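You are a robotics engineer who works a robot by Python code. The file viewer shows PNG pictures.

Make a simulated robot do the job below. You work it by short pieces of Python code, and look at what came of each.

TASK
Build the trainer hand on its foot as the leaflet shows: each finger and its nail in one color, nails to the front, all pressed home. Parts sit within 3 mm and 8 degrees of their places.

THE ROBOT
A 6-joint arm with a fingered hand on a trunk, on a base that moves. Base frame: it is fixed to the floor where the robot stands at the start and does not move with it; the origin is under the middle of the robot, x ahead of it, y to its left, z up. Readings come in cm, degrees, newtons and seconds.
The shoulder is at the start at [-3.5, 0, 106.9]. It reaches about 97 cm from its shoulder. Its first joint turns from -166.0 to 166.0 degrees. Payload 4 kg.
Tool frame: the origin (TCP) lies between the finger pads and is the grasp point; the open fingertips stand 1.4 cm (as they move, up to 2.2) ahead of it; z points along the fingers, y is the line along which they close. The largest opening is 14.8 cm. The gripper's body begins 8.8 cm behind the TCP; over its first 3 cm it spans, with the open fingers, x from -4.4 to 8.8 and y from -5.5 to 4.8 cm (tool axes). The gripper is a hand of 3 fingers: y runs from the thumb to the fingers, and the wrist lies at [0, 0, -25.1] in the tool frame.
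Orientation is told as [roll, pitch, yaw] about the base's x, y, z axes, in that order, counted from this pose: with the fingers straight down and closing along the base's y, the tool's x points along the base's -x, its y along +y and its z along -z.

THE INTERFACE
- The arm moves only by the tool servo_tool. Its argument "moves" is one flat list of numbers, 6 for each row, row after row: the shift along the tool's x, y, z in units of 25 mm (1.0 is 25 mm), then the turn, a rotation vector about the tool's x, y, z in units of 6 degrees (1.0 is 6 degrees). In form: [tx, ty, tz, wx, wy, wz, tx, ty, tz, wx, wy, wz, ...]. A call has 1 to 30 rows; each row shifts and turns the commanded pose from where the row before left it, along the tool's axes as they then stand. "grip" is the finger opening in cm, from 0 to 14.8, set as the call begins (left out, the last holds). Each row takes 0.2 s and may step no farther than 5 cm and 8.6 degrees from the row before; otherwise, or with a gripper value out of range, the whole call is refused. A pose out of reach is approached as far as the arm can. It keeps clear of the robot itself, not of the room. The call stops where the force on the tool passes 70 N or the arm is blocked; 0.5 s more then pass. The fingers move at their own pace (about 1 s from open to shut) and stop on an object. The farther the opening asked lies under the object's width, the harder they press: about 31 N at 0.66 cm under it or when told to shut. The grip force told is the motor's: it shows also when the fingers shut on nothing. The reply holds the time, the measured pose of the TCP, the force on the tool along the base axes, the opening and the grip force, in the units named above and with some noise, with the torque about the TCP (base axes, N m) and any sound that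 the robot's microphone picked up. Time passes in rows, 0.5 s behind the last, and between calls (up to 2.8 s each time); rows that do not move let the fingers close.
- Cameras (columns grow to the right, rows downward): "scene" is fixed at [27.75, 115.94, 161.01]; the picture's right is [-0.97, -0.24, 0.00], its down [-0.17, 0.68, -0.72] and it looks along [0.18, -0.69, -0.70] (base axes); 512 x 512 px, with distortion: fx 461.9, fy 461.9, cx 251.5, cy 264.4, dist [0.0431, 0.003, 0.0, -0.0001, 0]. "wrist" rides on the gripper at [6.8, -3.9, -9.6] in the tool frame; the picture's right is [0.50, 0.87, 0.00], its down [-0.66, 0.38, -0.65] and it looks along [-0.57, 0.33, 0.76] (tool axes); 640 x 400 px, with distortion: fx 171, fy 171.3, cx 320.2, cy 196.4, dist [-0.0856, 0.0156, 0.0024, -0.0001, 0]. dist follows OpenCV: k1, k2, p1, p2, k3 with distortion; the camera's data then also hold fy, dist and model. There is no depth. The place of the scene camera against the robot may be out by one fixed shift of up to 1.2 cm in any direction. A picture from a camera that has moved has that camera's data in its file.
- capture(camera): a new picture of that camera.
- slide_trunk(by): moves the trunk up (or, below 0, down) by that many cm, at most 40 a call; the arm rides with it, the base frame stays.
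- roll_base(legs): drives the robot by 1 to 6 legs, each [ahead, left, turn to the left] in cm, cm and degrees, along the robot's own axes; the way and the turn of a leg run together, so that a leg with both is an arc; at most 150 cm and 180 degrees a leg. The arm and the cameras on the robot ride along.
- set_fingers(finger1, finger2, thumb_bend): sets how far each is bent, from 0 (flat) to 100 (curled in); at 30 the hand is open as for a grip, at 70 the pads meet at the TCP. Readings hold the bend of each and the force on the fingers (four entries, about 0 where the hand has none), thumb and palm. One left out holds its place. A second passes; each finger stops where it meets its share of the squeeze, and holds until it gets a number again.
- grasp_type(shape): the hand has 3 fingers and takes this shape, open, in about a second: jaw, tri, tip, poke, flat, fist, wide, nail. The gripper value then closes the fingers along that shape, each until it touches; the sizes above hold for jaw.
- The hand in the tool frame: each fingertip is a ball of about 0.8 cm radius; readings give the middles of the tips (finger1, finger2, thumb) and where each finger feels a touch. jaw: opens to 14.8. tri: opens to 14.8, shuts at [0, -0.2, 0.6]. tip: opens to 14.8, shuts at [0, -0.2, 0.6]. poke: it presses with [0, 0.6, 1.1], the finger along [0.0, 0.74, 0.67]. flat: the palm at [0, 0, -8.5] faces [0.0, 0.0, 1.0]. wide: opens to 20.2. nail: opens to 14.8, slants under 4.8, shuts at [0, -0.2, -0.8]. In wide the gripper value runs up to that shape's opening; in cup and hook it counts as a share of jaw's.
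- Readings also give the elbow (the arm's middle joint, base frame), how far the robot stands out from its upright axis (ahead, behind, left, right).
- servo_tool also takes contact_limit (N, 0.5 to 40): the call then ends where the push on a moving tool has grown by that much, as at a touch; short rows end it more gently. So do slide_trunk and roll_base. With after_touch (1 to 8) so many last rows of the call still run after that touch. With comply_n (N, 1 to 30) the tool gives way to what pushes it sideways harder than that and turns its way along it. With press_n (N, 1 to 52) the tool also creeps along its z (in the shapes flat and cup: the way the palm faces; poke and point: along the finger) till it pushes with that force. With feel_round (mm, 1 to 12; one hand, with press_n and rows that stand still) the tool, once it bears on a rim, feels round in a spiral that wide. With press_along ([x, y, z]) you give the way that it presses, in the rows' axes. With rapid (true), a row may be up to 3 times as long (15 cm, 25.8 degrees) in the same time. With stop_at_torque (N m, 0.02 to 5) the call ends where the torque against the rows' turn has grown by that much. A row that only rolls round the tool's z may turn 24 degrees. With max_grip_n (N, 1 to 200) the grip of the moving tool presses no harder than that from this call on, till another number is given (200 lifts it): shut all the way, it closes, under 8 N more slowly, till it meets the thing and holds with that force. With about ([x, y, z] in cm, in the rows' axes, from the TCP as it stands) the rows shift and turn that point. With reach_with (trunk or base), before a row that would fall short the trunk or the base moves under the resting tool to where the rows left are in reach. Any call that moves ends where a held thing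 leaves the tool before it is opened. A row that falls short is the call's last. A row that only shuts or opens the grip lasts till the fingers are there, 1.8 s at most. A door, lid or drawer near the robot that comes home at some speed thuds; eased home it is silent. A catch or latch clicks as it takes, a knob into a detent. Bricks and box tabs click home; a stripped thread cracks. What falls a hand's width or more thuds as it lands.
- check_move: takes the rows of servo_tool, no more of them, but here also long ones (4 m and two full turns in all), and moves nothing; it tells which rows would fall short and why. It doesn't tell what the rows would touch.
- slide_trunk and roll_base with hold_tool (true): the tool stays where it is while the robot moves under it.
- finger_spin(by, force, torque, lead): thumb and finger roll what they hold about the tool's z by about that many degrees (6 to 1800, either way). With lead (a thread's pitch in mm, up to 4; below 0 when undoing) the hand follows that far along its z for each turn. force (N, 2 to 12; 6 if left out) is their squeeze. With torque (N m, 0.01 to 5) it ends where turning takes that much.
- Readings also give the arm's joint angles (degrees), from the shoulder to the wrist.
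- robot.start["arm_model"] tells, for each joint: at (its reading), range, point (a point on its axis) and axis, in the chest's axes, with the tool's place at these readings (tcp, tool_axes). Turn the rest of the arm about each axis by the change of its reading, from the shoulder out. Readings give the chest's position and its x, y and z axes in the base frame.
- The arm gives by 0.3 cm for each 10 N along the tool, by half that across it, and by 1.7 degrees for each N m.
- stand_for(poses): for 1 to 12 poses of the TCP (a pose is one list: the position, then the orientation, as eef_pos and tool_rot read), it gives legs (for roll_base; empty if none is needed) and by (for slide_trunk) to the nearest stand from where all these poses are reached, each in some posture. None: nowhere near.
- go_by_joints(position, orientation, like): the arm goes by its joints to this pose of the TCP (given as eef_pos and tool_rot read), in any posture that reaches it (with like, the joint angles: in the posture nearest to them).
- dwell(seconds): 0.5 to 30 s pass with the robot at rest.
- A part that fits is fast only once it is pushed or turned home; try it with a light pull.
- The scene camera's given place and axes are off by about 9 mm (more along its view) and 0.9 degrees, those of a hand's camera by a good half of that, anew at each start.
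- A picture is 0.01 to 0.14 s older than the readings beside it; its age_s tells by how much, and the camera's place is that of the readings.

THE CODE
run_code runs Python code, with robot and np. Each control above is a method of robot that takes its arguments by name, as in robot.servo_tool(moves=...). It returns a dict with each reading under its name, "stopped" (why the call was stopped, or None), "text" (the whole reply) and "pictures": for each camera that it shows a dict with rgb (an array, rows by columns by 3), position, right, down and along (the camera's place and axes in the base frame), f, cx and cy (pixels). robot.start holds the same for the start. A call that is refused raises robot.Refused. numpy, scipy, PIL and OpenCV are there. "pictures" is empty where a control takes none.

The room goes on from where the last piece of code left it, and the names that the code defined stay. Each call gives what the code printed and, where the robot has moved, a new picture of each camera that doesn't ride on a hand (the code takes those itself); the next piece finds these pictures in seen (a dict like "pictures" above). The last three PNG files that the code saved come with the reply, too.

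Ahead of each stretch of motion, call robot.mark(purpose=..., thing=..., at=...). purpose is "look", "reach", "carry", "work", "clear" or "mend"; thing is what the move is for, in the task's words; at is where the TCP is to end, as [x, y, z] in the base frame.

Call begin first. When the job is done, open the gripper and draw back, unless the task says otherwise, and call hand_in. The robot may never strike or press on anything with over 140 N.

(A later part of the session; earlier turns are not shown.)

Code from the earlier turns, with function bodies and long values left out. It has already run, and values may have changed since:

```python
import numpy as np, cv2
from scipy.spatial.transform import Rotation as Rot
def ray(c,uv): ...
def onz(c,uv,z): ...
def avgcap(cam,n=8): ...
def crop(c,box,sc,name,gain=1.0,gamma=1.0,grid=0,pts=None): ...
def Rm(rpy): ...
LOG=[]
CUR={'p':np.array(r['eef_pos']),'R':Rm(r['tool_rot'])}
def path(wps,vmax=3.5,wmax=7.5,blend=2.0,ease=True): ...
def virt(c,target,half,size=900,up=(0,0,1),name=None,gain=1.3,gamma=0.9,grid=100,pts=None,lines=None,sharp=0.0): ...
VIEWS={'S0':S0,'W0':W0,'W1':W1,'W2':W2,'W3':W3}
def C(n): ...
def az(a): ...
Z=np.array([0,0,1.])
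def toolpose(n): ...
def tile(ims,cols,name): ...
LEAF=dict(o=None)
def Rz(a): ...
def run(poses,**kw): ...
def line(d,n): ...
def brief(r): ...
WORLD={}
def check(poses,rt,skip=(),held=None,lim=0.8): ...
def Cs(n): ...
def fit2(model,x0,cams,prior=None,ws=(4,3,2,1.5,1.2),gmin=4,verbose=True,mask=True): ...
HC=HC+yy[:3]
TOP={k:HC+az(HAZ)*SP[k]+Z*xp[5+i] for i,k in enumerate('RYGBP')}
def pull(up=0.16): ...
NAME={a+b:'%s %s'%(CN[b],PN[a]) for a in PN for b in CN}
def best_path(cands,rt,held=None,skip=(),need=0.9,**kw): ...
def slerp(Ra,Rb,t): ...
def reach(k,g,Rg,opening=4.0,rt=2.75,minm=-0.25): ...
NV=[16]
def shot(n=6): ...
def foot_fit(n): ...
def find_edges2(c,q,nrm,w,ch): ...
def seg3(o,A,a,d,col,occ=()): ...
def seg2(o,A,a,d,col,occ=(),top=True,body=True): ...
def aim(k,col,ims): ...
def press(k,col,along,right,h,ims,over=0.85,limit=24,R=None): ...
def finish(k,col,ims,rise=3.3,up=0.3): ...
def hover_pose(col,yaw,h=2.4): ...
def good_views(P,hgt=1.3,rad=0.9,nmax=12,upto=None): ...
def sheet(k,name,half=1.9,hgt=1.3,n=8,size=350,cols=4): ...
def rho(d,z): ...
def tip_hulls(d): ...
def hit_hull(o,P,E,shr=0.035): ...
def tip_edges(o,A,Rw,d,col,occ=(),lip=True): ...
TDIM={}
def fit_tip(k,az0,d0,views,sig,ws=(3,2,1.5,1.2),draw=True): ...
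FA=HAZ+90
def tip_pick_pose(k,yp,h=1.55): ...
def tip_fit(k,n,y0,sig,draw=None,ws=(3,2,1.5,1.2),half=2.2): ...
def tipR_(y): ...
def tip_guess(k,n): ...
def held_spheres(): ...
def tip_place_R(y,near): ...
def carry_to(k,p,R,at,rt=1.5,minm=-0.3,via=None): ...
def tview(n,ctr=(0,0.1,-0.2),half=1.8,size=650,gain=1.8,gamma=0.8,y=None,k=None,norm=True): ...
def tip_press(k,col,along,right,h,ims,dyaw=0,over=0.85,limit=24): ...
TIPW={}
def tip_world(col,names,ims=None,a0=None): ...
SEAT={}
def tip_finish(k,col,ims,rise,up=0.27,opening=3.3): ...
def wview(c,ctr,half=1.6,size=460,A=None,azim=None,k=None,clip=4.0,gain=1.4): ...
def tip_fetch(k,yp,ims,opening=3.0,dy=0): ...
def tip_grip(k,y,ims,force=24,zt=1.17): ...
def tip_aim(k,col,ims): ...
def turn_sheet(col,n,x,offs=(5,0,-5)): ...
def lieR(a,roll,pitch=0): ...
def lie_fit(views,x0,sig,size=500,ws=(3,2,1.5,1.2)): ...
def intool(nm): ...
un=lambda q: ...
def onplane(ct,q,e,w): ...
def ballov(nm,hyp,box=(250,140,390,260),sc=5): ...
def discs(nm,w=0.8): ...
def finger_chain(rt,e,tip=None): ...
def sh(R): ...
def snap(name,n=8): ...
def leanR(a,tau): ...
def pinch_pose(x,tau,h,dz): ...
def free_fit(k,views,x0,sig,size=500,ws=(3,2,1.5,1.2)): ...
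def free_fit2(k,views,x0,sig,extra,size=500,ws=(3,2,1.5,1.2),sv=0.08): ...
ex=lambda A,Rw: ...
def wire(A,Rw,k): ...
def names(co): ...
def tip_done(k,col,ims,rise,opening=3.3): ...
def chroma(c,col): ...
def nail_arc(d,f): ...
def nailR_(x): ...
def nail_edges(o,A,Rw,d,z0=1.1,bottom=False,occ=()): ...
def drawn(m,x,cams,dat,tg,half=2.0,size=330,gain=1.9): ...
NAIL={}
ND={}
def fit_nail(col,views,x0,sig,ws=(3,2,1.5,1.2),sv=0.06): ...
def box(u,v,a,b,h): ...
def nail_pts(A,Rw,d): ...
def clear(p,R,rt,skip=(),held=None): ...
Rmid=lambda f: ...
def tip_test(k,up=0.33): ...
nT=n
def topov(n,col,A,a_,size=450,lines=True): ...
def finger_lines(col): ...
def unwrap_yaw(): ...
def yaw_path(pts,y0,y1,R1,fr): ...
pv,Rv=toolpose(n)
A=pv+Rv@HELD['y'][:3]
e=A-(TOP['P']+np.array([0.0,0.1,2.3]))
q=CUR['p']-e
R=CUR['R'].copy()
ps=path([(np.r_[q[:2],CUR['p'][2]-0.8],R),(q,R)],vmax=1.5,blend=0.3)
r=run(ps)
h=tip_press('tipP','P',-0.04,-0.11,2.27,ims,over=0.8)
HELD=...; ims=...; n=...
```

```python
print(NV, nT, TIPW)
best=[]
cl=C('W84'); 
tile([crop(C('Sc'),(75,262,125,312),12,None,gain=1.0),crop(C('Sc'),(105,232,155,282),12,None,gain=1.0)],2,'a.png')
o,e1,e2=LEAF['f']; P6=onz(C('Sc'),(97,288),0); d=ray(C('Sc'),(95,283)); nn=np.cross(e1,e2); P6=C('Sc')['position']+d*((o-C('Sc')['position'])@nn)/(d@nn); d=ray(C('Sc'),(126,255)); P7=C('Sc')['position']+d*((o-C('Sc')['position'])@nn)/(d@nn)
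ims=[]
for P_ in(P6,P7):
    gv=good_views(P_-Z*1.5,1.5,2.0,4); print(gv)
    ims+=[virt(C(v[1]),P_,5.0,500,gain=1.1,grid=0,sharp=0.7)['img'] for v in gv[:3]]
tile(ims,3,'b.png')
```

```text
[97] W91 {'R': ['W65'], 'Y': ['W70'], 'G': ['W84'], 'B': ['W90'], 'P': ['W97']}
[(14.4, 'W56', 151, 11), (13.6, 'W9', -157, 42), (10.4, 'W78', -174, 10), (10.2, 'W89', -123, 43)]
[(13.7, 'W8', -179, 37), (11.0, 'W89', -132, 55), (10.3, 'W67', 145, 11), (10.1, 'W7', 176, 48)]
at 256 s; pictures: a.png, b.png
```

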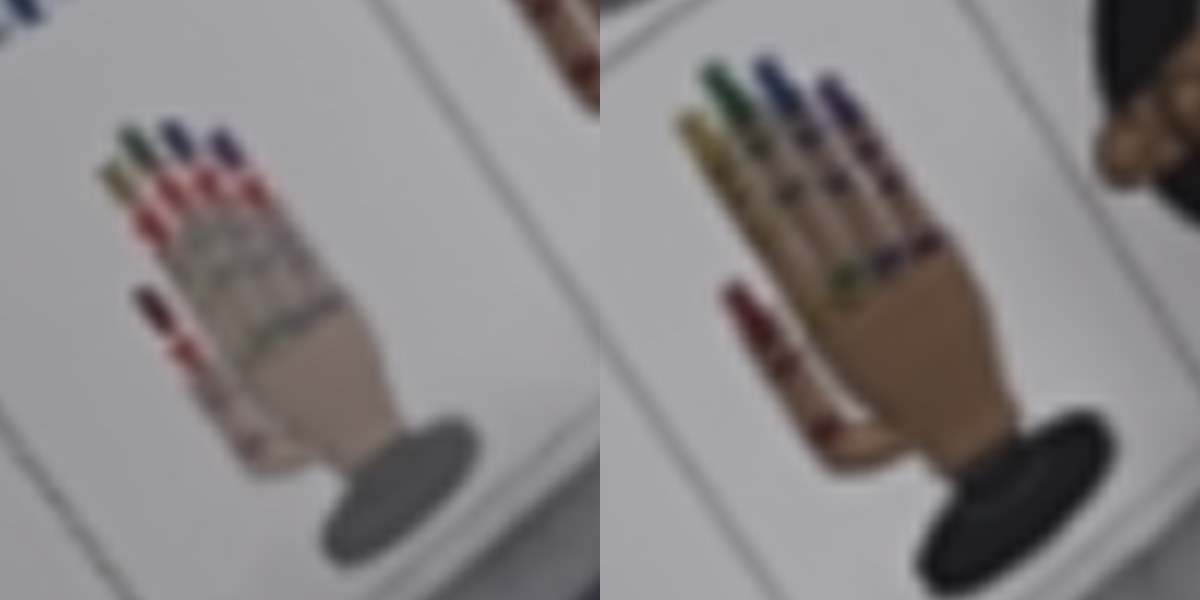

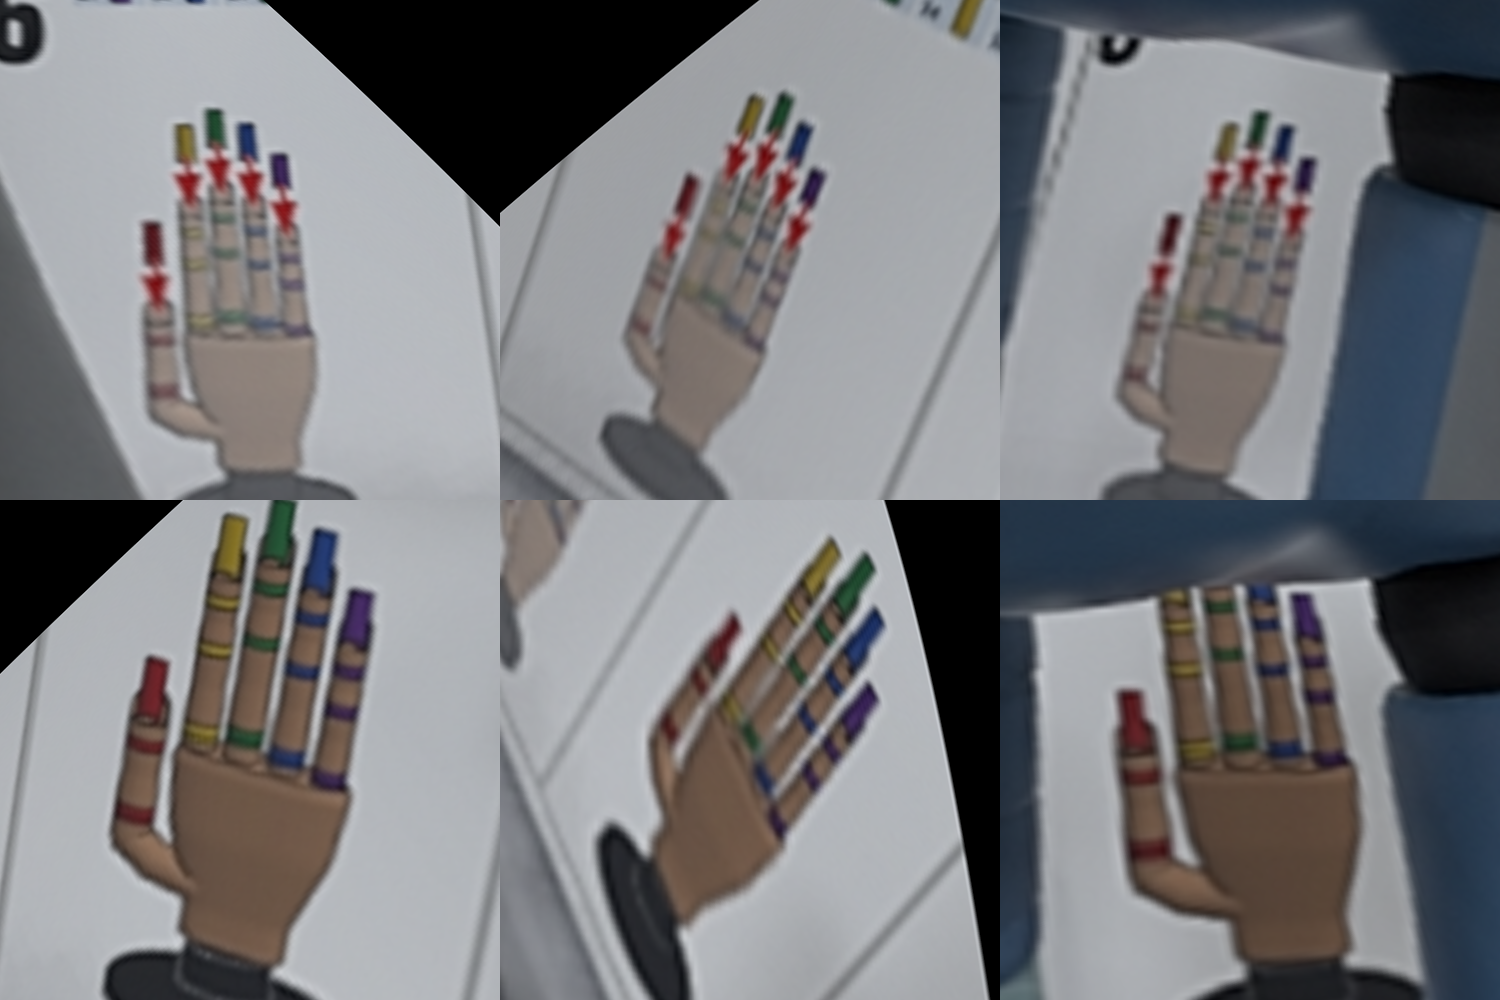

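```python
DZ=0.35
AX={'R':SEAT['R']+[-0.05,0.08,0],'Y':SEAT['Y']+[-0.22,0.19,0],'G':SEAT['G']+[0.03,0.06,0],'B':SEAT['B']+[0.07,0.14,0],'P':SEAT['P']+[0.0,0.12,0]}
BA={'R':FA-3.5,'Y':FA,'G':FA-2,'B':FA+5,'P':FA-2}
def tip_cloud(col):
    d=TDIM['tip'+col]; pts=[]
    for z in np.linspace(1.35,2.99,10):
        r_=float(rho(d,z)); a0=np.arccos(min(0.2/r_,1))
        pts+=[[r_*np.cos(t),r_*np.sin(t),z] for t in np.linspace(a0,2*np.pi-a0,13)]+[[0.2,0,z]]
    pts+=[[0,0,2.99]]+[[0.72,y_,1.72] for y_ in(-0.42,0,0.42)]
    return AX[col]+np.array(pts)@Rz(BA[col]).T
def world_hand():
    for k in 'RYGBP':
        A=AX[k].copy(); z0=HC[2]+(4 if k=='R' else 8); WORLD['fing'+k]=[(np.r_[A[:2],z0],A[2]+1.35-z0,TDIM['tip'+k][0]+0.02)]+[(P-Z*0.01,0.02,0.02) for P in tip_cloud(k)]
world_hand()
RT0=Rm([0,0,-210]); EC=np.array([np.cos(np.radians(-30)),np.sin(np.radians(-30)),0]); GT=np.array([-0.03,0.03,0.55-DZ])-0.28*EC
def Rx(a): return Rot.from_euler('x',a,degrees=True).as_matrix()
def Ry(a): return Rot.from_euler('y',a,degrees=True).as_matrix()
def nail_pose(A,Rn,hg,tau):
    R=Rn@Rx(tau)@RT0; return A+Rn[:,2]*hg-R@GT-sh(R),R
def slot(col): return AX[col]+az(BA[col])*0.27+Z*1.35,Rz(BA[col])
HG={c_:ND[c_][2]-(0.3 if c_=='P' else 0.5) for c_ in 'RYGBP'}; print(HG,ND)
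f=lambda d,lim=0.6:{k:round(float(v),2) for k,v in d.items() if v<lim}
for col,sg in(('R',1),('P',-1),('Y',1),('B',-1),('G',1)):
    for tau in(0,12,20,28):
        q,R=nail_pose(*slot(col),HG[col],sg*tau); q2,R2=nail_pose(NAIL[col][:3],nailR_(NAIL[col]),HG[col],sg*tau)
        print(col,sg*tau,'shut',f(clear(q,R,0.8)),'open',f(clear(q,R,1.3)),'pick',f(clear(q2,R2,1.55,skip=('nail'+col,))))
```

```text
{'R': np.float64(2.7158516634935976), 'Y': np.float64(2.6219059170575156), 'G': np.float64(2.563412096267968), 'B': np.float64(2.547429195948434), 'P': np.float64(2.450660126996839)} {'R': array([1.2       , 0.2       , 3.21585166]), 'Y': array([1.2       , 0.2       , 3.12190592]), 'P': array([1.2       , 0.2       , 2.75066013]), 'B': array([1.2      , 0.2      , 3.0474292]), 'G': array([1.2      , 0.2      , 3.0634121])}
R 0 shut {'fingR': 0.24, 'fingY': -0.09} open {'fingR': 0.26, 'fingY': -0.04} pick {}
R 12 shut {'fingR': 0.25, 'fingY': 0.19} open {'fingR': 0.26, 'fingY': 0.15} pick {}
R 20 shut {'fingR': 0.25, 'fingY': 0.43} open {'fingR': 0.26, 'fingY': 0.26} pick {}
R 28 shut {'fingR': 0.25, 'fingY': 0.51} open {'fingR': 0.27, 'fingY': 0.31} pick {'holdR': 0.53}
P 0 shut {'fingB': 0.11, 'fingP': -0.03} open {'fingB': -0.01, 'fingP': 0.04} pick {}
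P -12 shut {'fingB': 0.24, 'fingP': -0.03} open {'fingB': 0.05, 'fingP': 0.04} pick {}
P -20 shut {'fingB': 0.32, 'fingP': -0.04} open {'fingB': 0.14, 'fingP': 0.04} pick {'holdP': 0.52}
P -28 shut {'fingB': 0.36, 'fingP': -0.04} open {'fingB': 0.25, 'fingP': 0.04} pick {'holdP': 0.35}
Y 0 shut {'fingY': 0.13, 'fingG': 0.57} open {'fingY': 0.23, 'fingG': 0.59} pick {}
Y 12 shut {'fingY': 0.14} open {'fingY': 0.23} pick {}
Y 20 shut {'fingY': 0.14} open {'fingY': 0.23} pick {}
Y 28 shut {'fingY': 0.14} open {'fingY': 0.23} pick {'holdY': 0.51}
B 0 shut {'fingG': 0.35, 'fingB': 0.06} open {'fingG': 0.36, 'fingB': 0.13} pick {}
B -12 shut {'fingG': 0.41, 'fingB': 0.06} open {'fingG': 0.43, 'fingB': 0.13} pick {}
B -20 shut {'fingG': 0.46, 'fingB': 0.06} open {'fingG': 0.49, 'fingB': 0.13} pick {'holdB': 0.59}
B -28 shut {'fingG': 0.51, 'fingB': 0.06} open {'fingG': 0.57, 'fingB': 0.13} pick {'nailP': 0.58, 'holdB': 0.42}
G 0 shut {'fingG': 0.08} open {'fingG': 0.14} pick {'fingR': -1.11, 'fingY': 0.56, 'palm': 0.19}
G 12 shut {'fingG': 0.08} open {'fingG': 0.14} pick {'fingR': 0.39}
G 20 shut {'fingG': 0.09} open {'fingG': 0.14} pick {}
G 28 shut {'fingG': 0.09} open {'fingG': 0.14} pick {}
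at 256 s; pictures: none, as the robot has not moved
```

```python
CN={'R':'red','Y':'yellow','G':'green','B':'blue','P':'purple'}
for c_ in CN: NAME['nail'+c_]=CN[c_]+' nail'
HG.update(R=2.68,Y=2.62,G=2.6,B=2.6,P=2.47); TAU={'R':20,'P':-22,'Y':6,'B':-6,'G':20}
def nview(n,ctr,half=2.2,size=600,lines=None,gain=1.7): return virt(C(n),ctr,half,size,gain=gain,grid=0,sharp=1.0,lines=lines)['img']
def nail_wire(A,Rw,d):
    Pa,_=nail_arc(d,np.linspace(-1,1,13)); lo=np.c_[Pa,np.zeros(13)]; hi=lo+[0,0,d[2]]; return [A+np.vstack([lo,hi[::-1],lo[:1]])@Rw.T]
def nail_fetch(col,opening=1.5):
    x=NAIL[col].copy()
    if col!='G': x[3:6]=[0,0,161.5]
    g,Rg=nail_pose(x[:3],nailR_(x),HG[col],TAU[col]); r=reach('nail'+col,g,Rg,opening=opening,rt=0.8+opening/2.08)
    n=shot(10); W_=nail_wire(x[:3],nailR_(x),ND[col]); ctr=x[:3]+nailR_(x)[:,2]*2
    tile([nview(n,ctr),nview(n,ctr,lines=W_)],2,'a.png'); print(r['finger forces'],r['fingertips']); return n
n=nail_fetch('R'); crop(C(n),(0,0,640,400),1.8,'b.png',gain=1.4)
```

```text
path rows 12 margin 0.11 {'nailR': 0.35, 'nailP': 0.8, 'holdR': 0.69}
t 259.3 pos [69.12, 57.59, 85.96] rot [-17.3, -9.8, -47.0] F [-0.7, 0.1, -0.3] mF None M [0.02, 0.02, 0.04] open 1.45 gf 0.0 heard None stop 
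[0.0, 0.0, 0.0, 0.0, 0.0, 0.1] [[1.26, 0.78, 0.56], [-1.32, 0.65, 0.58], [0.01, -1.55, 0.61]]
at 259 s; pictures: scene, a.png, b.png
```

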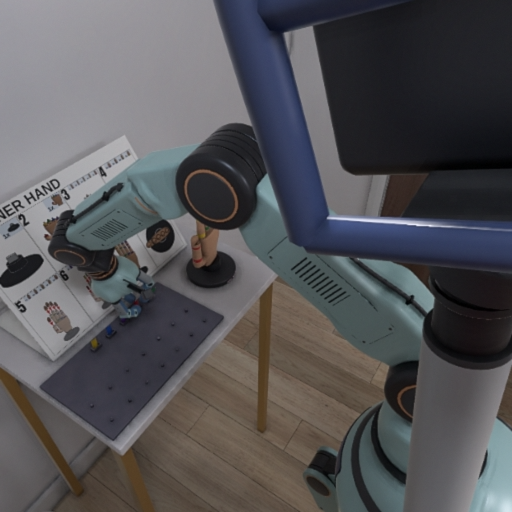

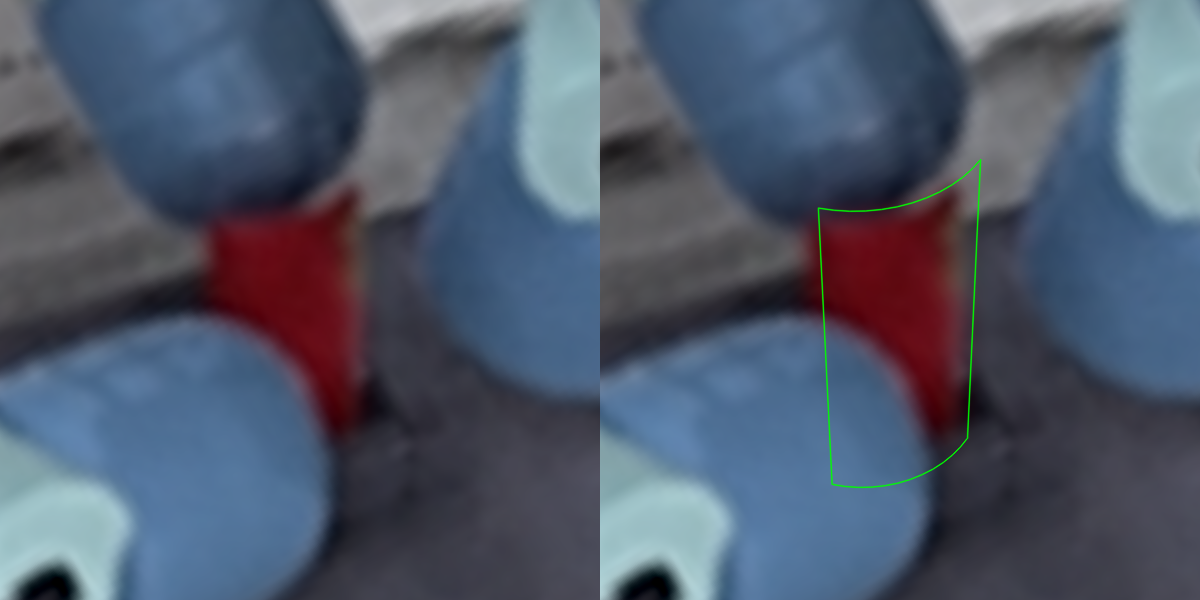

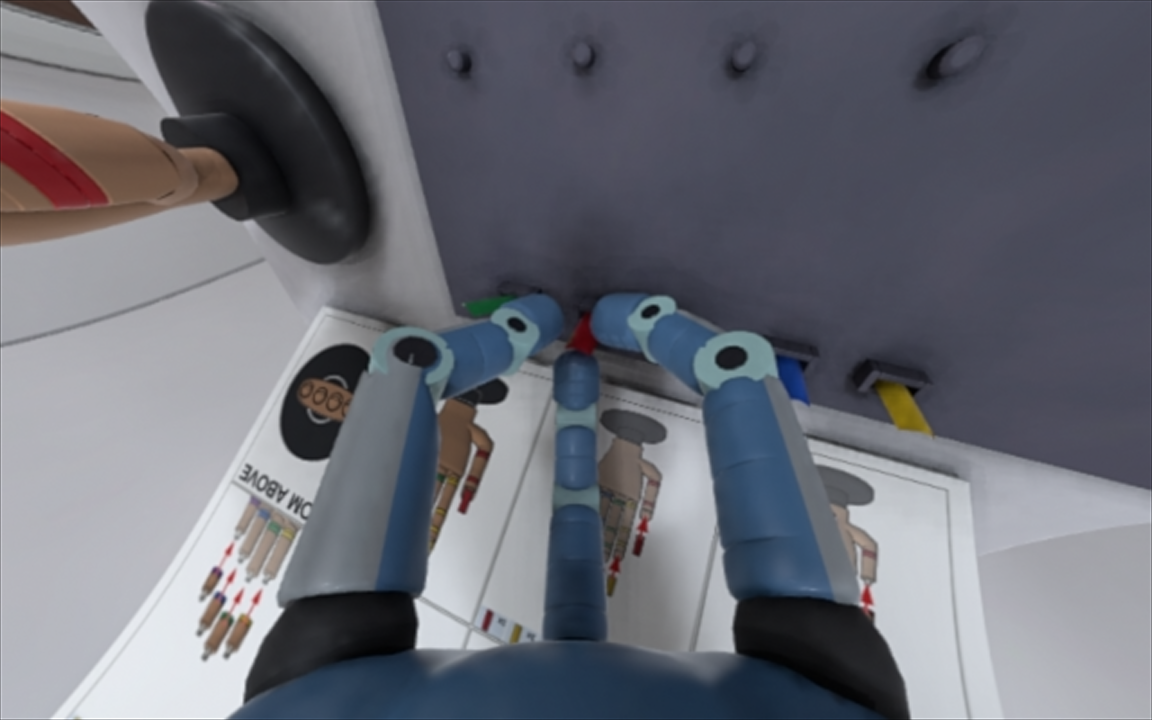

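```python
def nail_fit1(col,n,x0,sig,bottom=False,z0=0.9,ws=(3,2,1.5,1.2),grow=0.05,occ=()):
    """world pose x (bottom, lean, azimuth) from one or more views; outline grown for the colour blur"""
    names=[n] if isinstance(n,str) else n; cams=[chroma(C(v),col) for v in names]; d=ND[col]+np.array([2*grow,0,2*grow*0.8])
    for c_,v in zip(cams,names): c_['mask']=None
    m=lambda x,i,c:nail_edges(c['position'],x[:3]-nailR_(x)[:,2]*grow*0.8,nailR_(x),d,z0=z0,bottom=bottom,occ=occ)
    x0=np.array(x0,float); x,sd,dat=fit2(m,x0,cams,prior=lambda x:(x-x0)/np.array(sig),ws=ws,gmin=5)
    print('nail',col,np.round(x,2),'+-',np.round(sd,2)); return x,drawn(m,x,cams,dat,x[:3]+nailR_(x)[:,2]*1.6,2.2,600,1.7)
x0=NAIL['R'].copy(); x0[3:6]=[0,0,161.5]
xn,ims=nail_fit1('R',n,x0,[0.2,0.2,0.05,1,1,2]); tile(ims,1,'a.png')
p,R=toolpose(n); print('grip point in tool',np.round(R.T@(xn[:3]+nailR_(xn)[:,2]*HG['R']-p),2),'wanted',np.round(GT,2))
```

```text
n [26] mad [0.24] nail R [ 69.44  57.42  83.27   0.62   0.67 160.72] +- [0.05 0.05 0.05 0.79 0.74 1.45]
grip point in tool [-0.22  0.25  0.05] wanted [-0.27  0.17  0.2 ]
at 259 s; pictures: a.png
```

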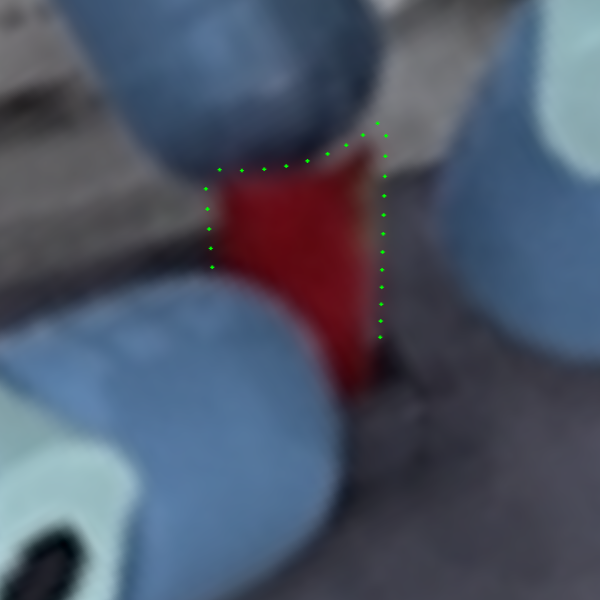

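```python
def nail_grip(col,xn,n,force=14,zfix=1.0):
    p,R=toolpose(n); e=xn[:3]+nailR_(xn)[:,2]*HG[col]-(p+R@GT); e[2]*=zfix; print('off',np.round(e,2))
    if np.linalg.norm(e)>0.1: r=run(line(e,1)); brief(r)
    r=run(line(Z*0,1)*4,grip=0.0,max_grip_n=force); brief(r); print(r['fingertips'],r['finger forces'],r.get('touch'),r['bend']); return r
r=nail_grip('R',xn,n,zfix=0.7)
n=shot(10); ctr=xn[:3]+Z*2; tile([nview(n,ctr),nview(n,ctr,lines=nail_wire(xn[:3],nailR_(xn),ND['R']))],2,'a.png')
```

```text
off [0.04 0.14 0.08]
t 259.8 pos [69.22, 57.71, 86.26] rot [-17.3, -9.8, -47.0] F [-0.5, 0.7, -0.1] mF None M [0.01, -0.03, 0.03] open 1.45 gf 0.2 heard None stop 
t 261.6 pos [69.22, 57.71, 86.25] rot [-17.3, -9.6, -46.8] F [0.0, 0.1, -0.4] mF [-0.24, 0.03, 0.16] M [0.03, 0.03, -0.03] open 0.24 gf 13.9 heard None stop 
[[0.65, 0.29, 0.58], [-0.81, 0.41, 0.46], [0.0, -0.69, 0.47]] [12.2, 12.8, 0.1, 0.0, 12.0, 0.0] [[0.17, 0.14, 0.67], [-0.32, 0.29, 0.49], [-0.06, -0.17, 0.47]] [71.0, 70.0, 69.0]
at 262 s; pictures: scene, a.png
```

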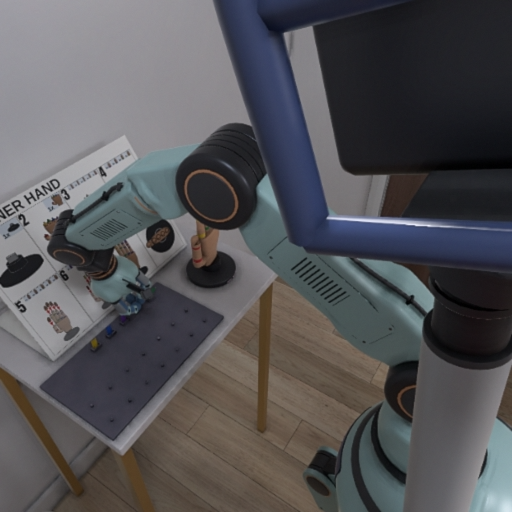

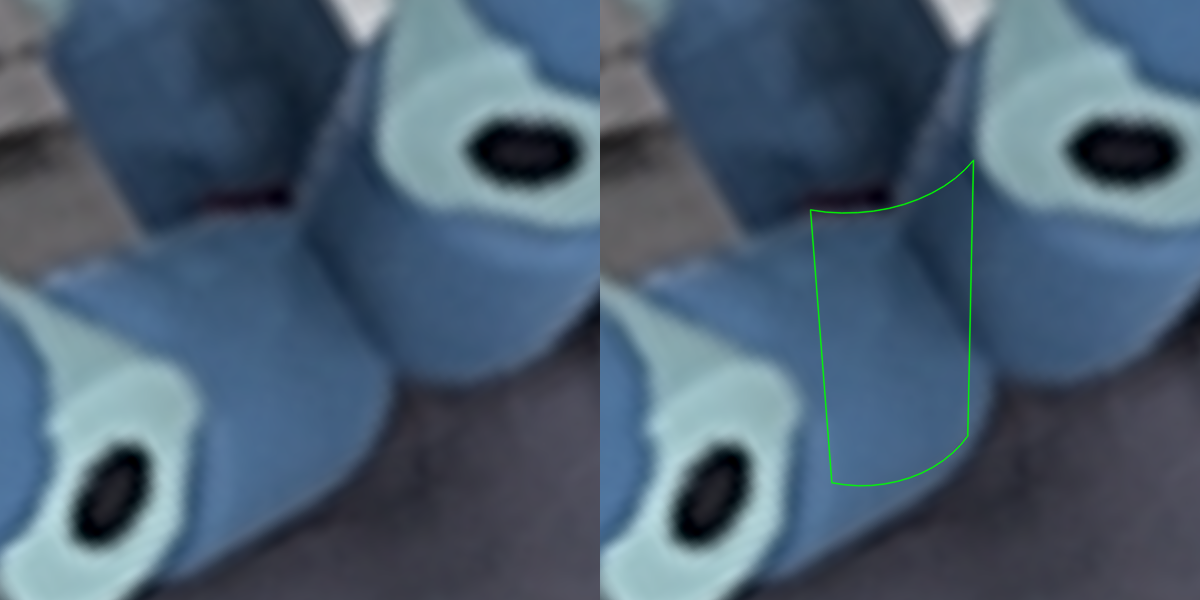

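```python
EL=np.array([0.5,np.sqrt(0.75),0]); GT=np.array([0,0,0.55-DZ])-0.42*EC+0.03*EL
_hs=held_spheres
def held_spheres():
    if HELD['k'][:4]!='nail': return _hs()
    col=HELD['k'][4]; Rt=(Rx(HELD['tau'])@RT0).T
    return np.array([[*(GT+Rt@np.array([0.1,y_,z_-HG[col]])),0.1] for y_ in(-0.5,0,0.5) for z_ in(0.1,0.9,1.7)])
def nail_at(col,x,z,lean,y=0,roll=0,dyaw=0):
    Rn=Rz(BA[col]+dyaw)@Ry(lean)@Rx(roll); return nail_pose(AX[col]+Rz(BA[col])@np.array([x,y,z]),Rn,HG[col],HELD['tau'])
HELD=dict(k='nailR',tau=TAU['R']); WORLD.pop('nailR')
def nail_carry(col,x=0.75,z=2.35,lean=11,lift=2.0,go=True):
    p,R=nail_at(col,x,z,lean); p0,Rc=CUR['p'].copy(),CUR['R'].copy(); cands=[]
    for e_ in(0.3,1.5,3):
        for l in(4.5,7,10):
            for a_,b_ in((135,4),(173,4),(110,5),(150,7)):
                cands.append([(p0+Z*lift,Rc),(p0+Z*l+az(160)*1.0,slerp(Rc,R,0.15)),(p+az(a_)*b_+Z*e_,R),(p+az(173)*1.2+Z*0.3,R),(p,R)])
    ps,m=best_path(cands,0.8,held=held_spheres(),skip=('hold'+col,),vmax=3.2,wmax=8.0,blend=1.0)
    assert m>-0.1
    if not go: return ps
    robot.mark(purpose='carry',thing=NAME['nail'+col],at=list(nail_at(col,0.24,1.35,0)[0]))
    r=run(ps); brief(r); print(r['fingertips'],r['finger forces'],r.get('touch')); return r
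def held_nail(n,col):
    p,R=toolpose(n); Rn=R@(Rx(HELD['tau'])@RT0).T; return p+R@GT-Rn[:,2]*HG[col],Rn
def nail_look(col,ns=24):
    n=shot(10); sn='S'+n; VIEWS[sn]=avgcap('scene',ns); A,Rn=held_nail(n,col)
    W_=nail_wire(A,Rn,ND[col]*[0.95,1,1])+wire(AX[col],Rz(BA[col]),'tip'+col)[1:4]+wire(AX[col],Rz(BA[col]),'tip'+col)[5:]; ctr=AX[col]+Z*3
    tile([nview(n,ctr,2.6),nview(n,ctr,2.6,lines=W_),nview(sn,ctr,3.2),nview(sn,ctr,3.2,lines=W_)],2,'a.png')
    print('nail foot in tip frame',np.round(Rz(BA[col]).T@(A-AX[col]),2)); return n
r=nail_carry('R')
if not r['stopped']: n=nail_look('R')
```

```text
path rows 10 margin 0.12 {'fingR': 0.55}
t 264.3 pos [56.67, 47.23, 100.16] rot [-11.9, -19.4, -40.1] F [-0.6, -0.6, -0.2] mF None M [0.01, 0.03, 0.0] open 0.23 gf 14.1 heard None stop 
[[0.65, 0.29, 0.58], [-0.81, 0.41, 0.46], [0.0, -0.69, 0.47]] [12.3, 13.2, 0.0, 0.0, 12.6, 0.0] [[0.21, 0.22, 0.6], [-0.33, 0.23, 0.56], [-0.13, -0.11, 0.45]]
nail foot in tip frame [0.8  0.09 2.32]
at 264 s; pictures: scene, a.png
```

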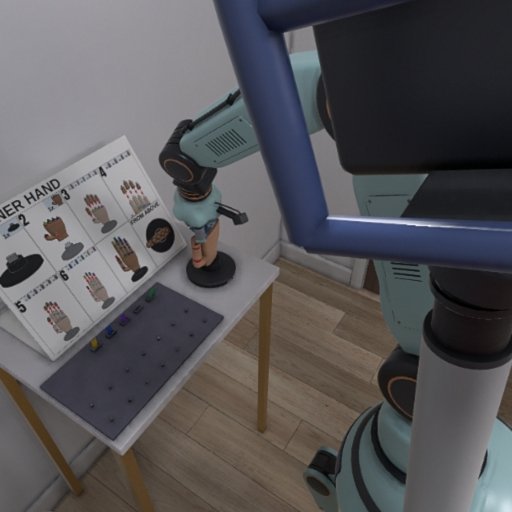

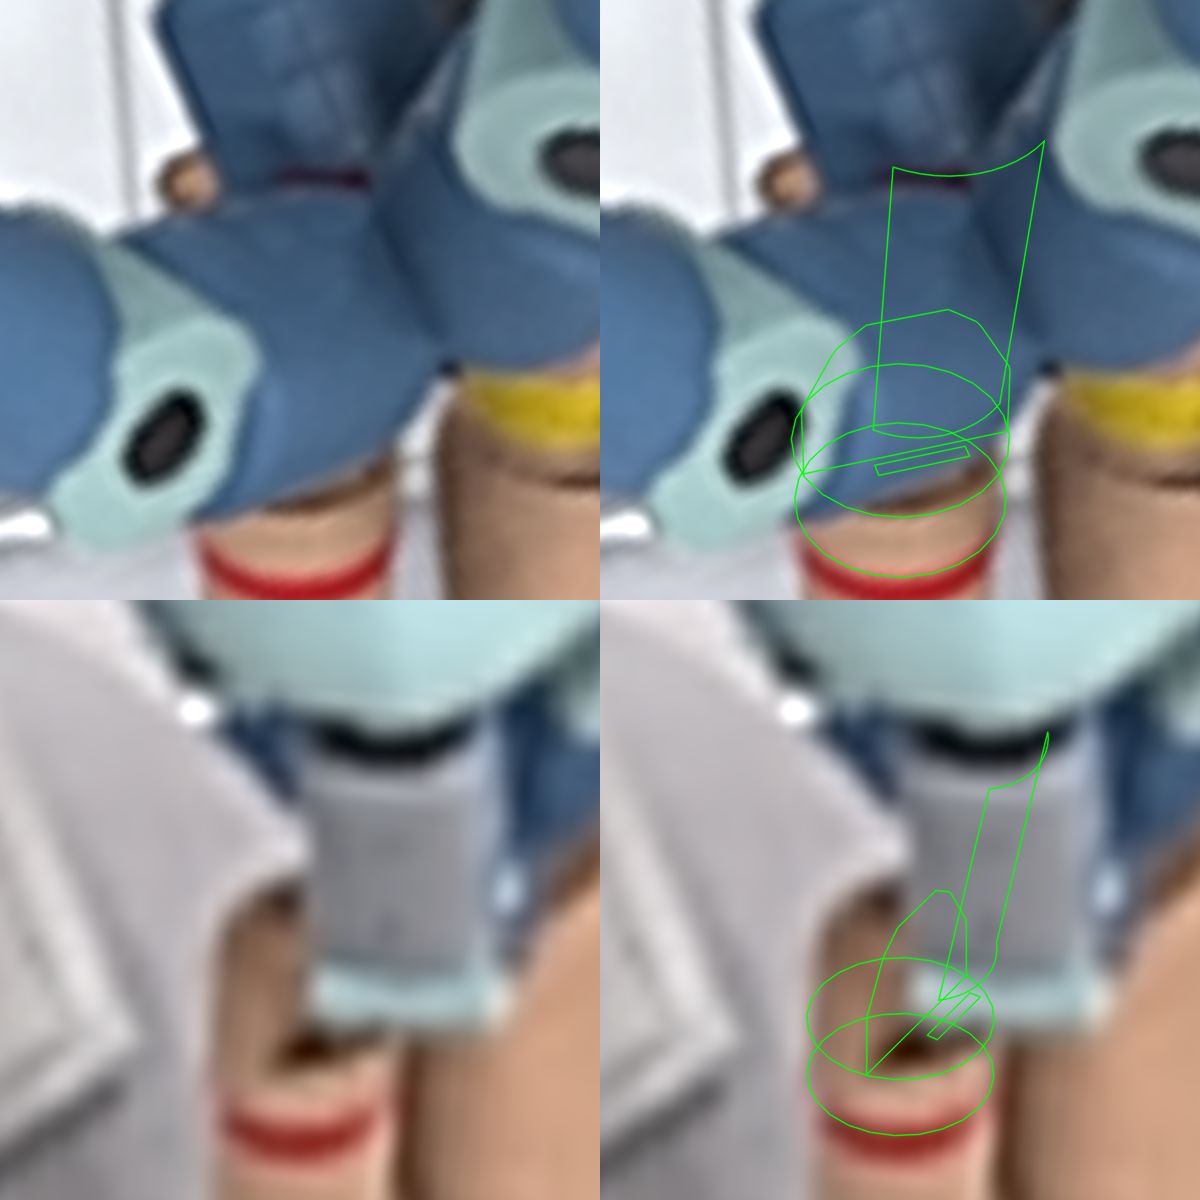

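```python
def foot_now(col):
    r=LOG[-1]; R=Rm(r['tool_rot']); Rn=R@(Rx(HELD['tau'])@RT0).T; A=np.array(r['eef_pos'])+sh(R)+R@GT-Rn[:,2]*HG[col]; return Rz(BA[col]).T@(A-AX[col])
def Ftip(col): r=LOG[-1]; return np.round(Rz(BA[col]).T@np.array(r.get('mean force',r['contact_force'])),2)
def nail_slide(col,y=0.0,dx=0.0,dz=0.0):
    ps=[nail_at(col,x+dx,z+dz,l,y=y) for x,z,l in((0.35,2.25,11),(-0.03,2.15,11),(-0.03,1.85,11),(-0.02,1.6,10.5),(0.1,1.5,5.5),(0.2,1.45,1.5),(0.2,1.45,1.5),(0.2,1.45,1.5))]
    check(ps,0.8,lim=0.5); robot.mark(purpose='work',thing=NAME['nail'+col],at=list(nail_at(col,0.22,1.35,0)[0]))
    r=run(ps,contact_limit=3); brief(r); print(r['fingertips'],r['finger forces'],r.get('touch')); print('foot',np.round(foot_now(col),2),'force (front,right,up)',Ftip(col)); return r
r=nail_slide('R',y=0.05); n=nail_look('R')
```

```text
clearance {'fingR': 0.32, 'fingY': 0.46}
t 266.0 pos [57.87, 46.95, 99.39] rot [-17.0, -11.0, -38.7] F [0.2, 0.2, 0.7] mF [0.18, -0.13, 0.23] M [-0.04, -0.02, 0.0] open 0.24 gf 14.2 heard None stop 
[[0.65, 0.29, 0.58], [-0.81, 0.41, 0.46], [0.0, -0.69, 0.47]] [12.2, 13.8, 0.0, 0.0, 12.3, 0.1] [[0.27, 0.12, 0.67], [-0.36, 0.19, 0.54], [-0.1, -0.14, 0.4]]
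foot [0.1  0.26 1.43] force (front,right,up) [-0.2   0.1   0.23]
nail foot in tip frame [0.17 0.1  1.46]
at 266 s; pictures: scene, a.png
```

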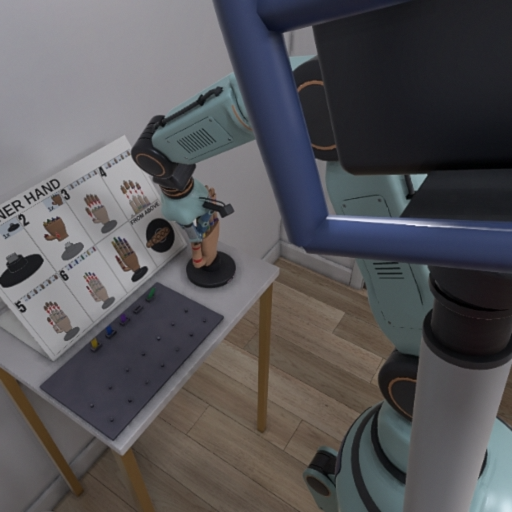

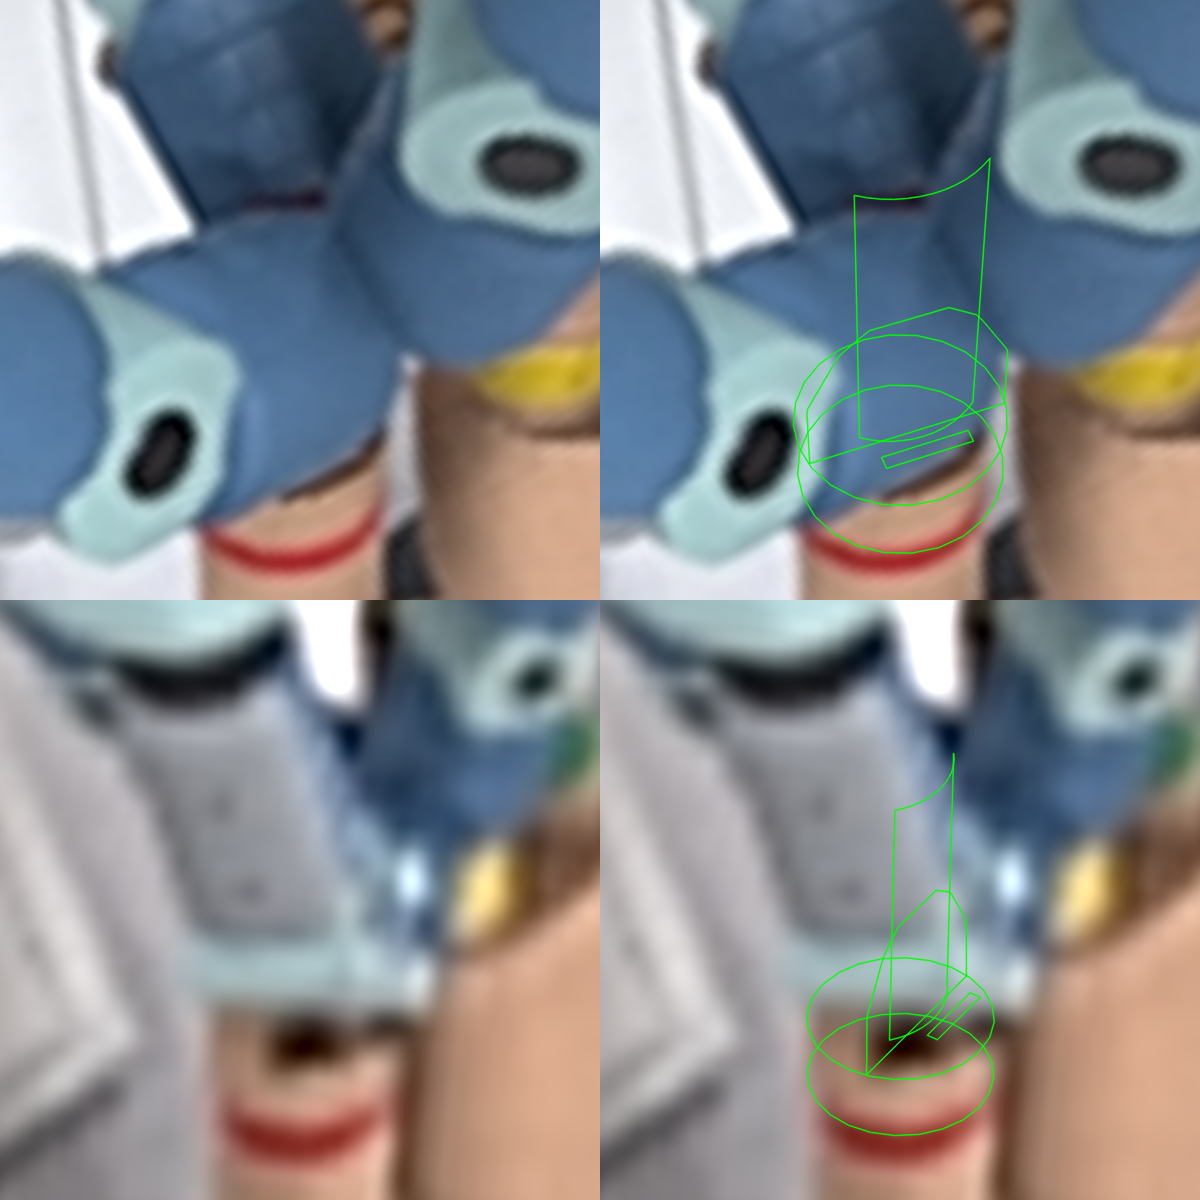

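```python
def nail_press(col,y=0.0,x=0.22,over=0.55,limit=12,z0=1.42,lean=0.5):
    ps=[nail_at(col,x,z,lean,y=y) for z in np.linspace(z0,1.35-over,4)]
    robot.mark(purpose='work',thing=NAME['nail'+col],at=list(nail_at(col,0.22,1.35,0)[0]))
    r=run(ps,contact_limit=limit); brief(r); print(r['fingertips'],r['finger forces'],r.get('touch')); print('foot',np.round(foot_now(col),2),'force (front,right,up)',Ftip(col)); return r
r=nail_press('R',y=-0.05); n=nail_look('R',8)
```

```text
t 267.1 pos [57.97, 47.13, 99.13] rot [-17.0, -10.4, -38.8] F [0.0, -0.6, 6.3] mF None M [0.01, -0.01, 0.0] open 0.25 gf 13.9 heard None stop 
[[0.65, 0.29, 0.58], [-0.8, 0.43, 0.48], [0.0, -0.69, 0.47]] [13.5, 14.4, 0.0, 0.1, 14.1, 0.0] [[0.15, 0.17, 0.49], [-0.35, -0.01, 0.54], [-0.13, -0.26, 0.49]]
foot [0.07 0.05 1.17] force (front,right,up) [-0.11  0.59  6.3 ]
nail foot in tip frame [ 0.11 -0.01  1.15]
at 267 s; pictures: scene, a.png
```

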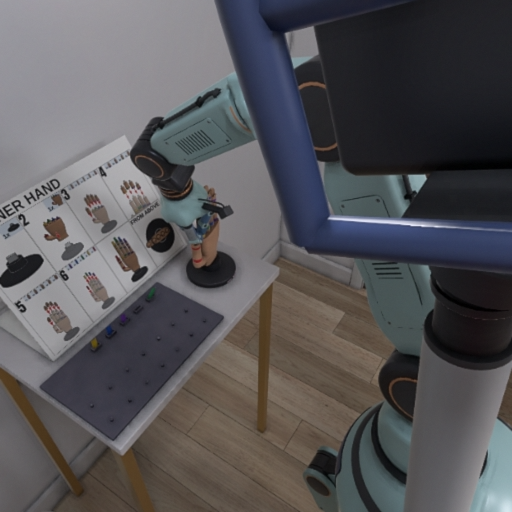

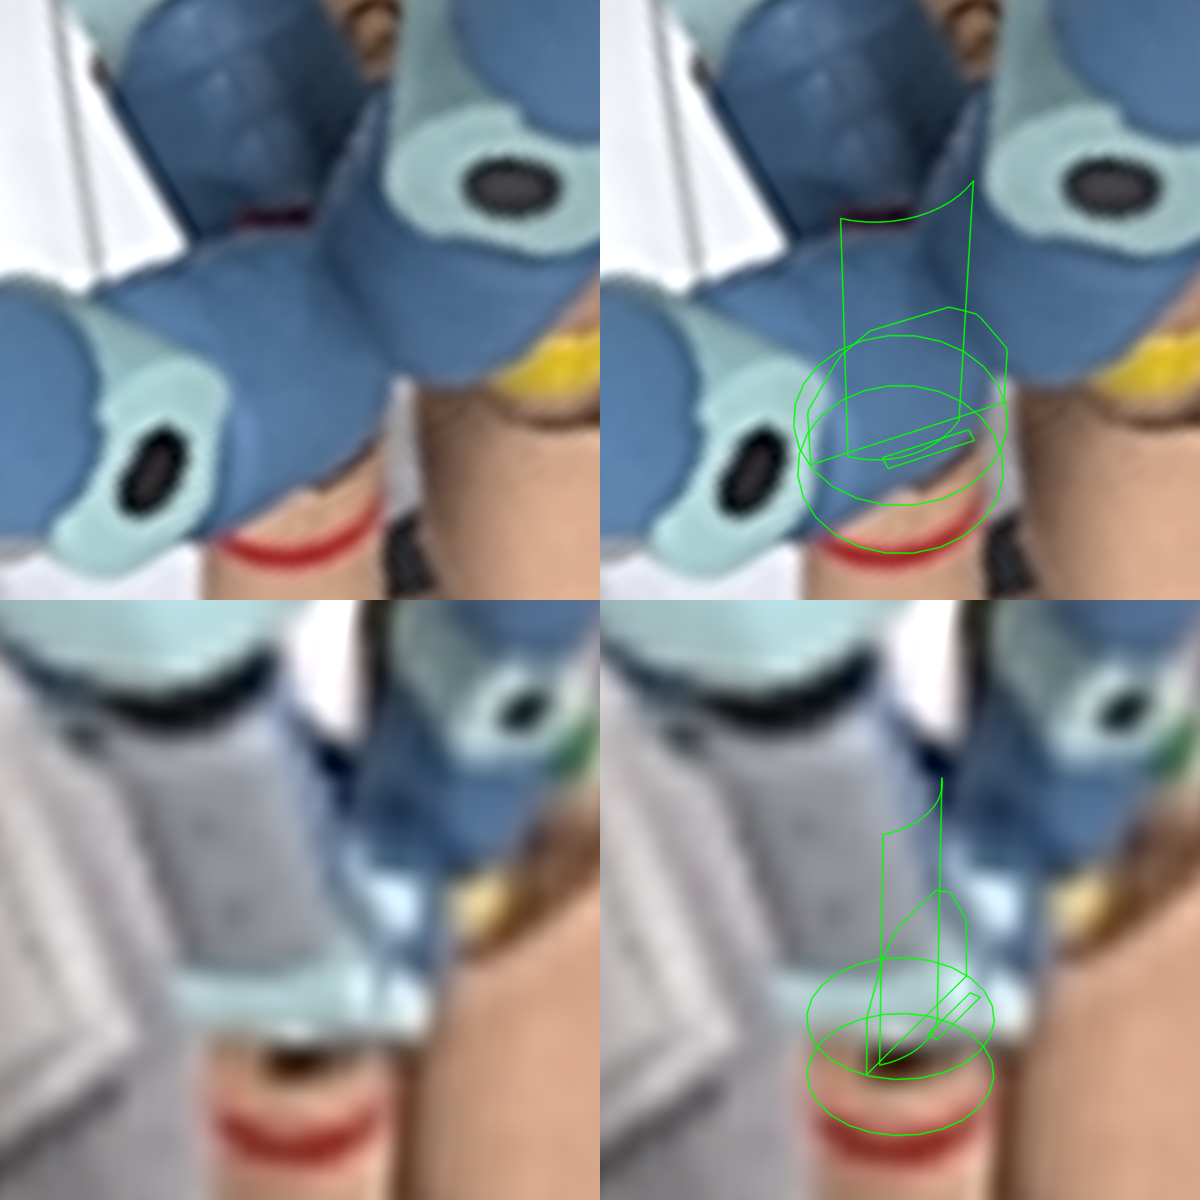

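```python
r=nail_press('R',y=-0.05,x=0.26,z0=0.72,over=0.95,limit=11); n=nail_look('R',8)
```

```text
t 268.3 pos [57.79, 47.23, 99.07] rot [-17.0, -10.7, -38.7] F [0.2, -0.7, 16.6] mF None M [-0.01, -0.08, -0.01] open 0.24 gf 13.8 heard None stop 
[[0.65, 0.29, 0.58], [-0.71, 0.26, 0.47], [0.0, -0.69, 0.47]] [15.3, 19.1, 0.0, 0.0, 15.8, 0.0] [[0.15, 0.09, 0.54], [-0.3, 0.22, 0.61], [-0.1, -0.3, 0.49]]
foot [ 0.25 -0.01  1.11] force (front,right,up) [-0.32  0.65 16.6 ]
nail foot in tip frame [0.21 0.09 1.04]
at 268 s; pictures: scene, a.png
```

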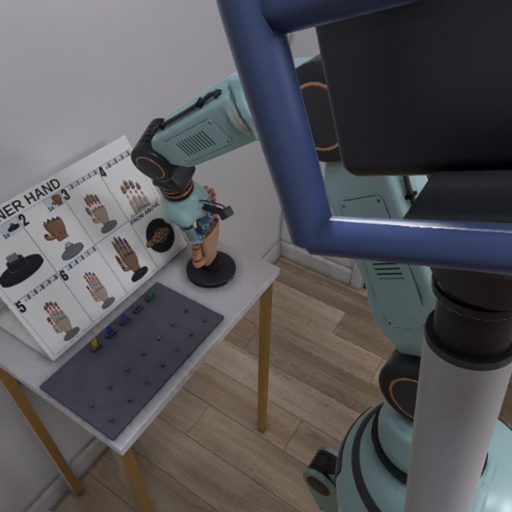

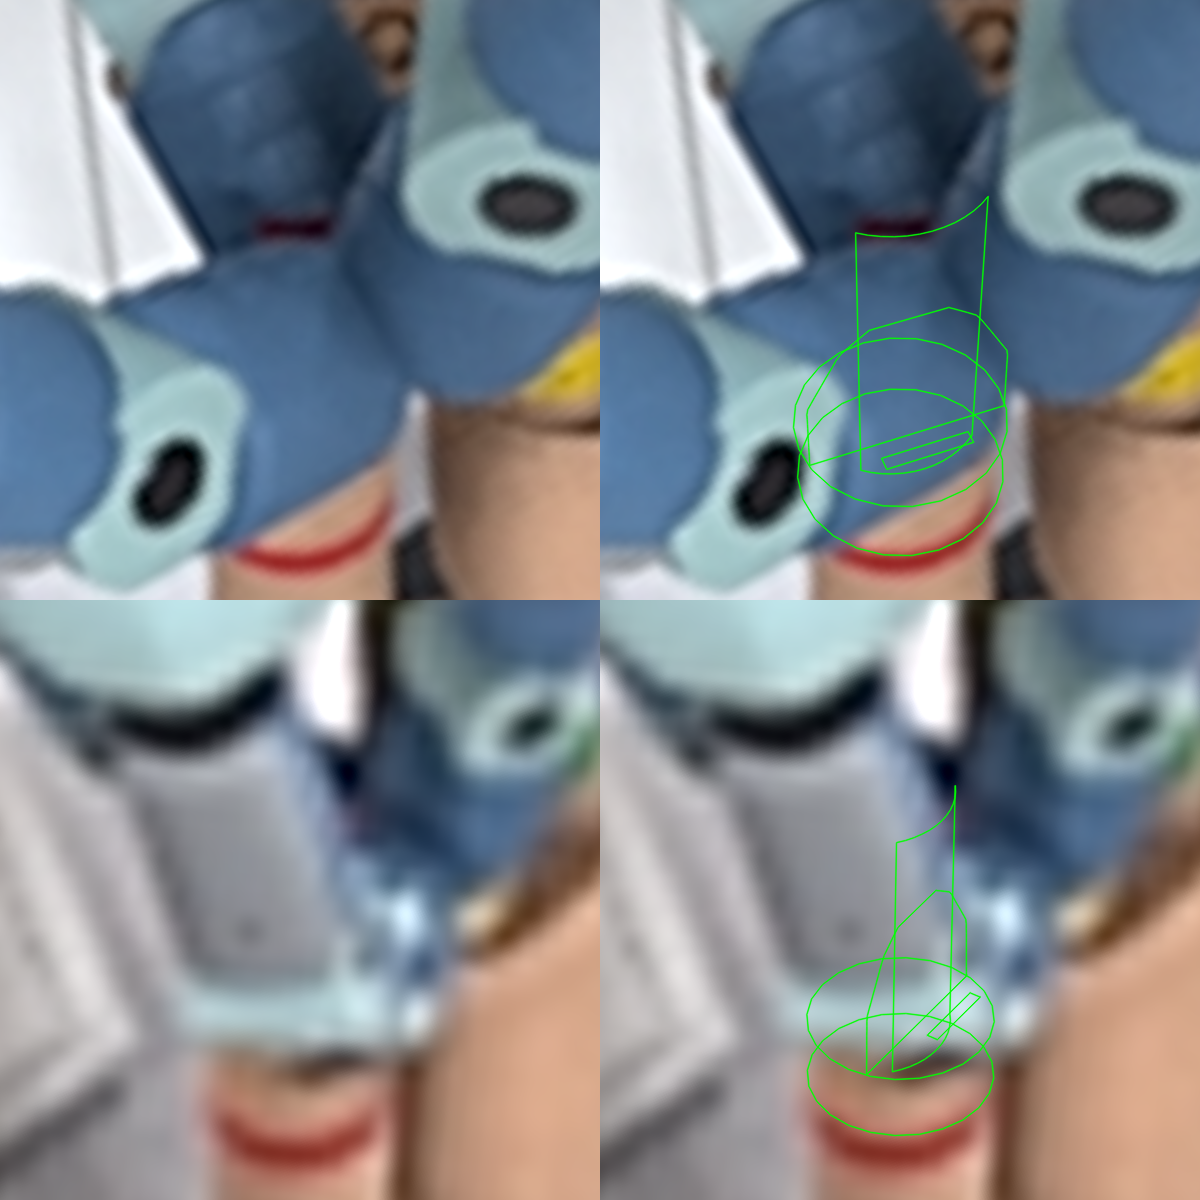

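```python
print(LOG[-1]['text'][-200:], np.round(CUR['p'],2))
robot.mark(purpose='work',thing=NAME['nailR'],at=list(CUR['p']+Z*0.9))
r=pull(0.33); print('foot',np.round(foot_now('R'),2),Ftip('R'),r['finger forces']); n=nail_look('R',8)
```

```text
heading: [17.5, 74.34, -18.8]
stands out: [52.6, 30.4, 33.5, 26.0]
chest position: [10.65, 76.75, 107.24]
chest axes: [[0.9336, -0.3156, -0.1696], [0.3202, 0.9474, -0.0001], [0.1607, -0.0542, 0.9855]] [57.81 47.27 98.36]
t 269.5 pos [57.84, 47.31, 99.32] rot [-17.1, -10.3, -38.7] F [0.1, 0.1, 0.0] mF [0.51, -0.05, 0.26] M [0.03, -0.03, 0.0] open 0.17 gf 14.3 heard None stop 
   rose 0.25
foot [ 0.23 -0.1   1.36] [-0.51 -0.04  0.26] [13.5, 14.8, 0.1, 0.0, 12.5, 0.0]
nail foot in tip frame [ 0.24 -0.04  1.41]
at 269 s; pictures: scene, a.png
```

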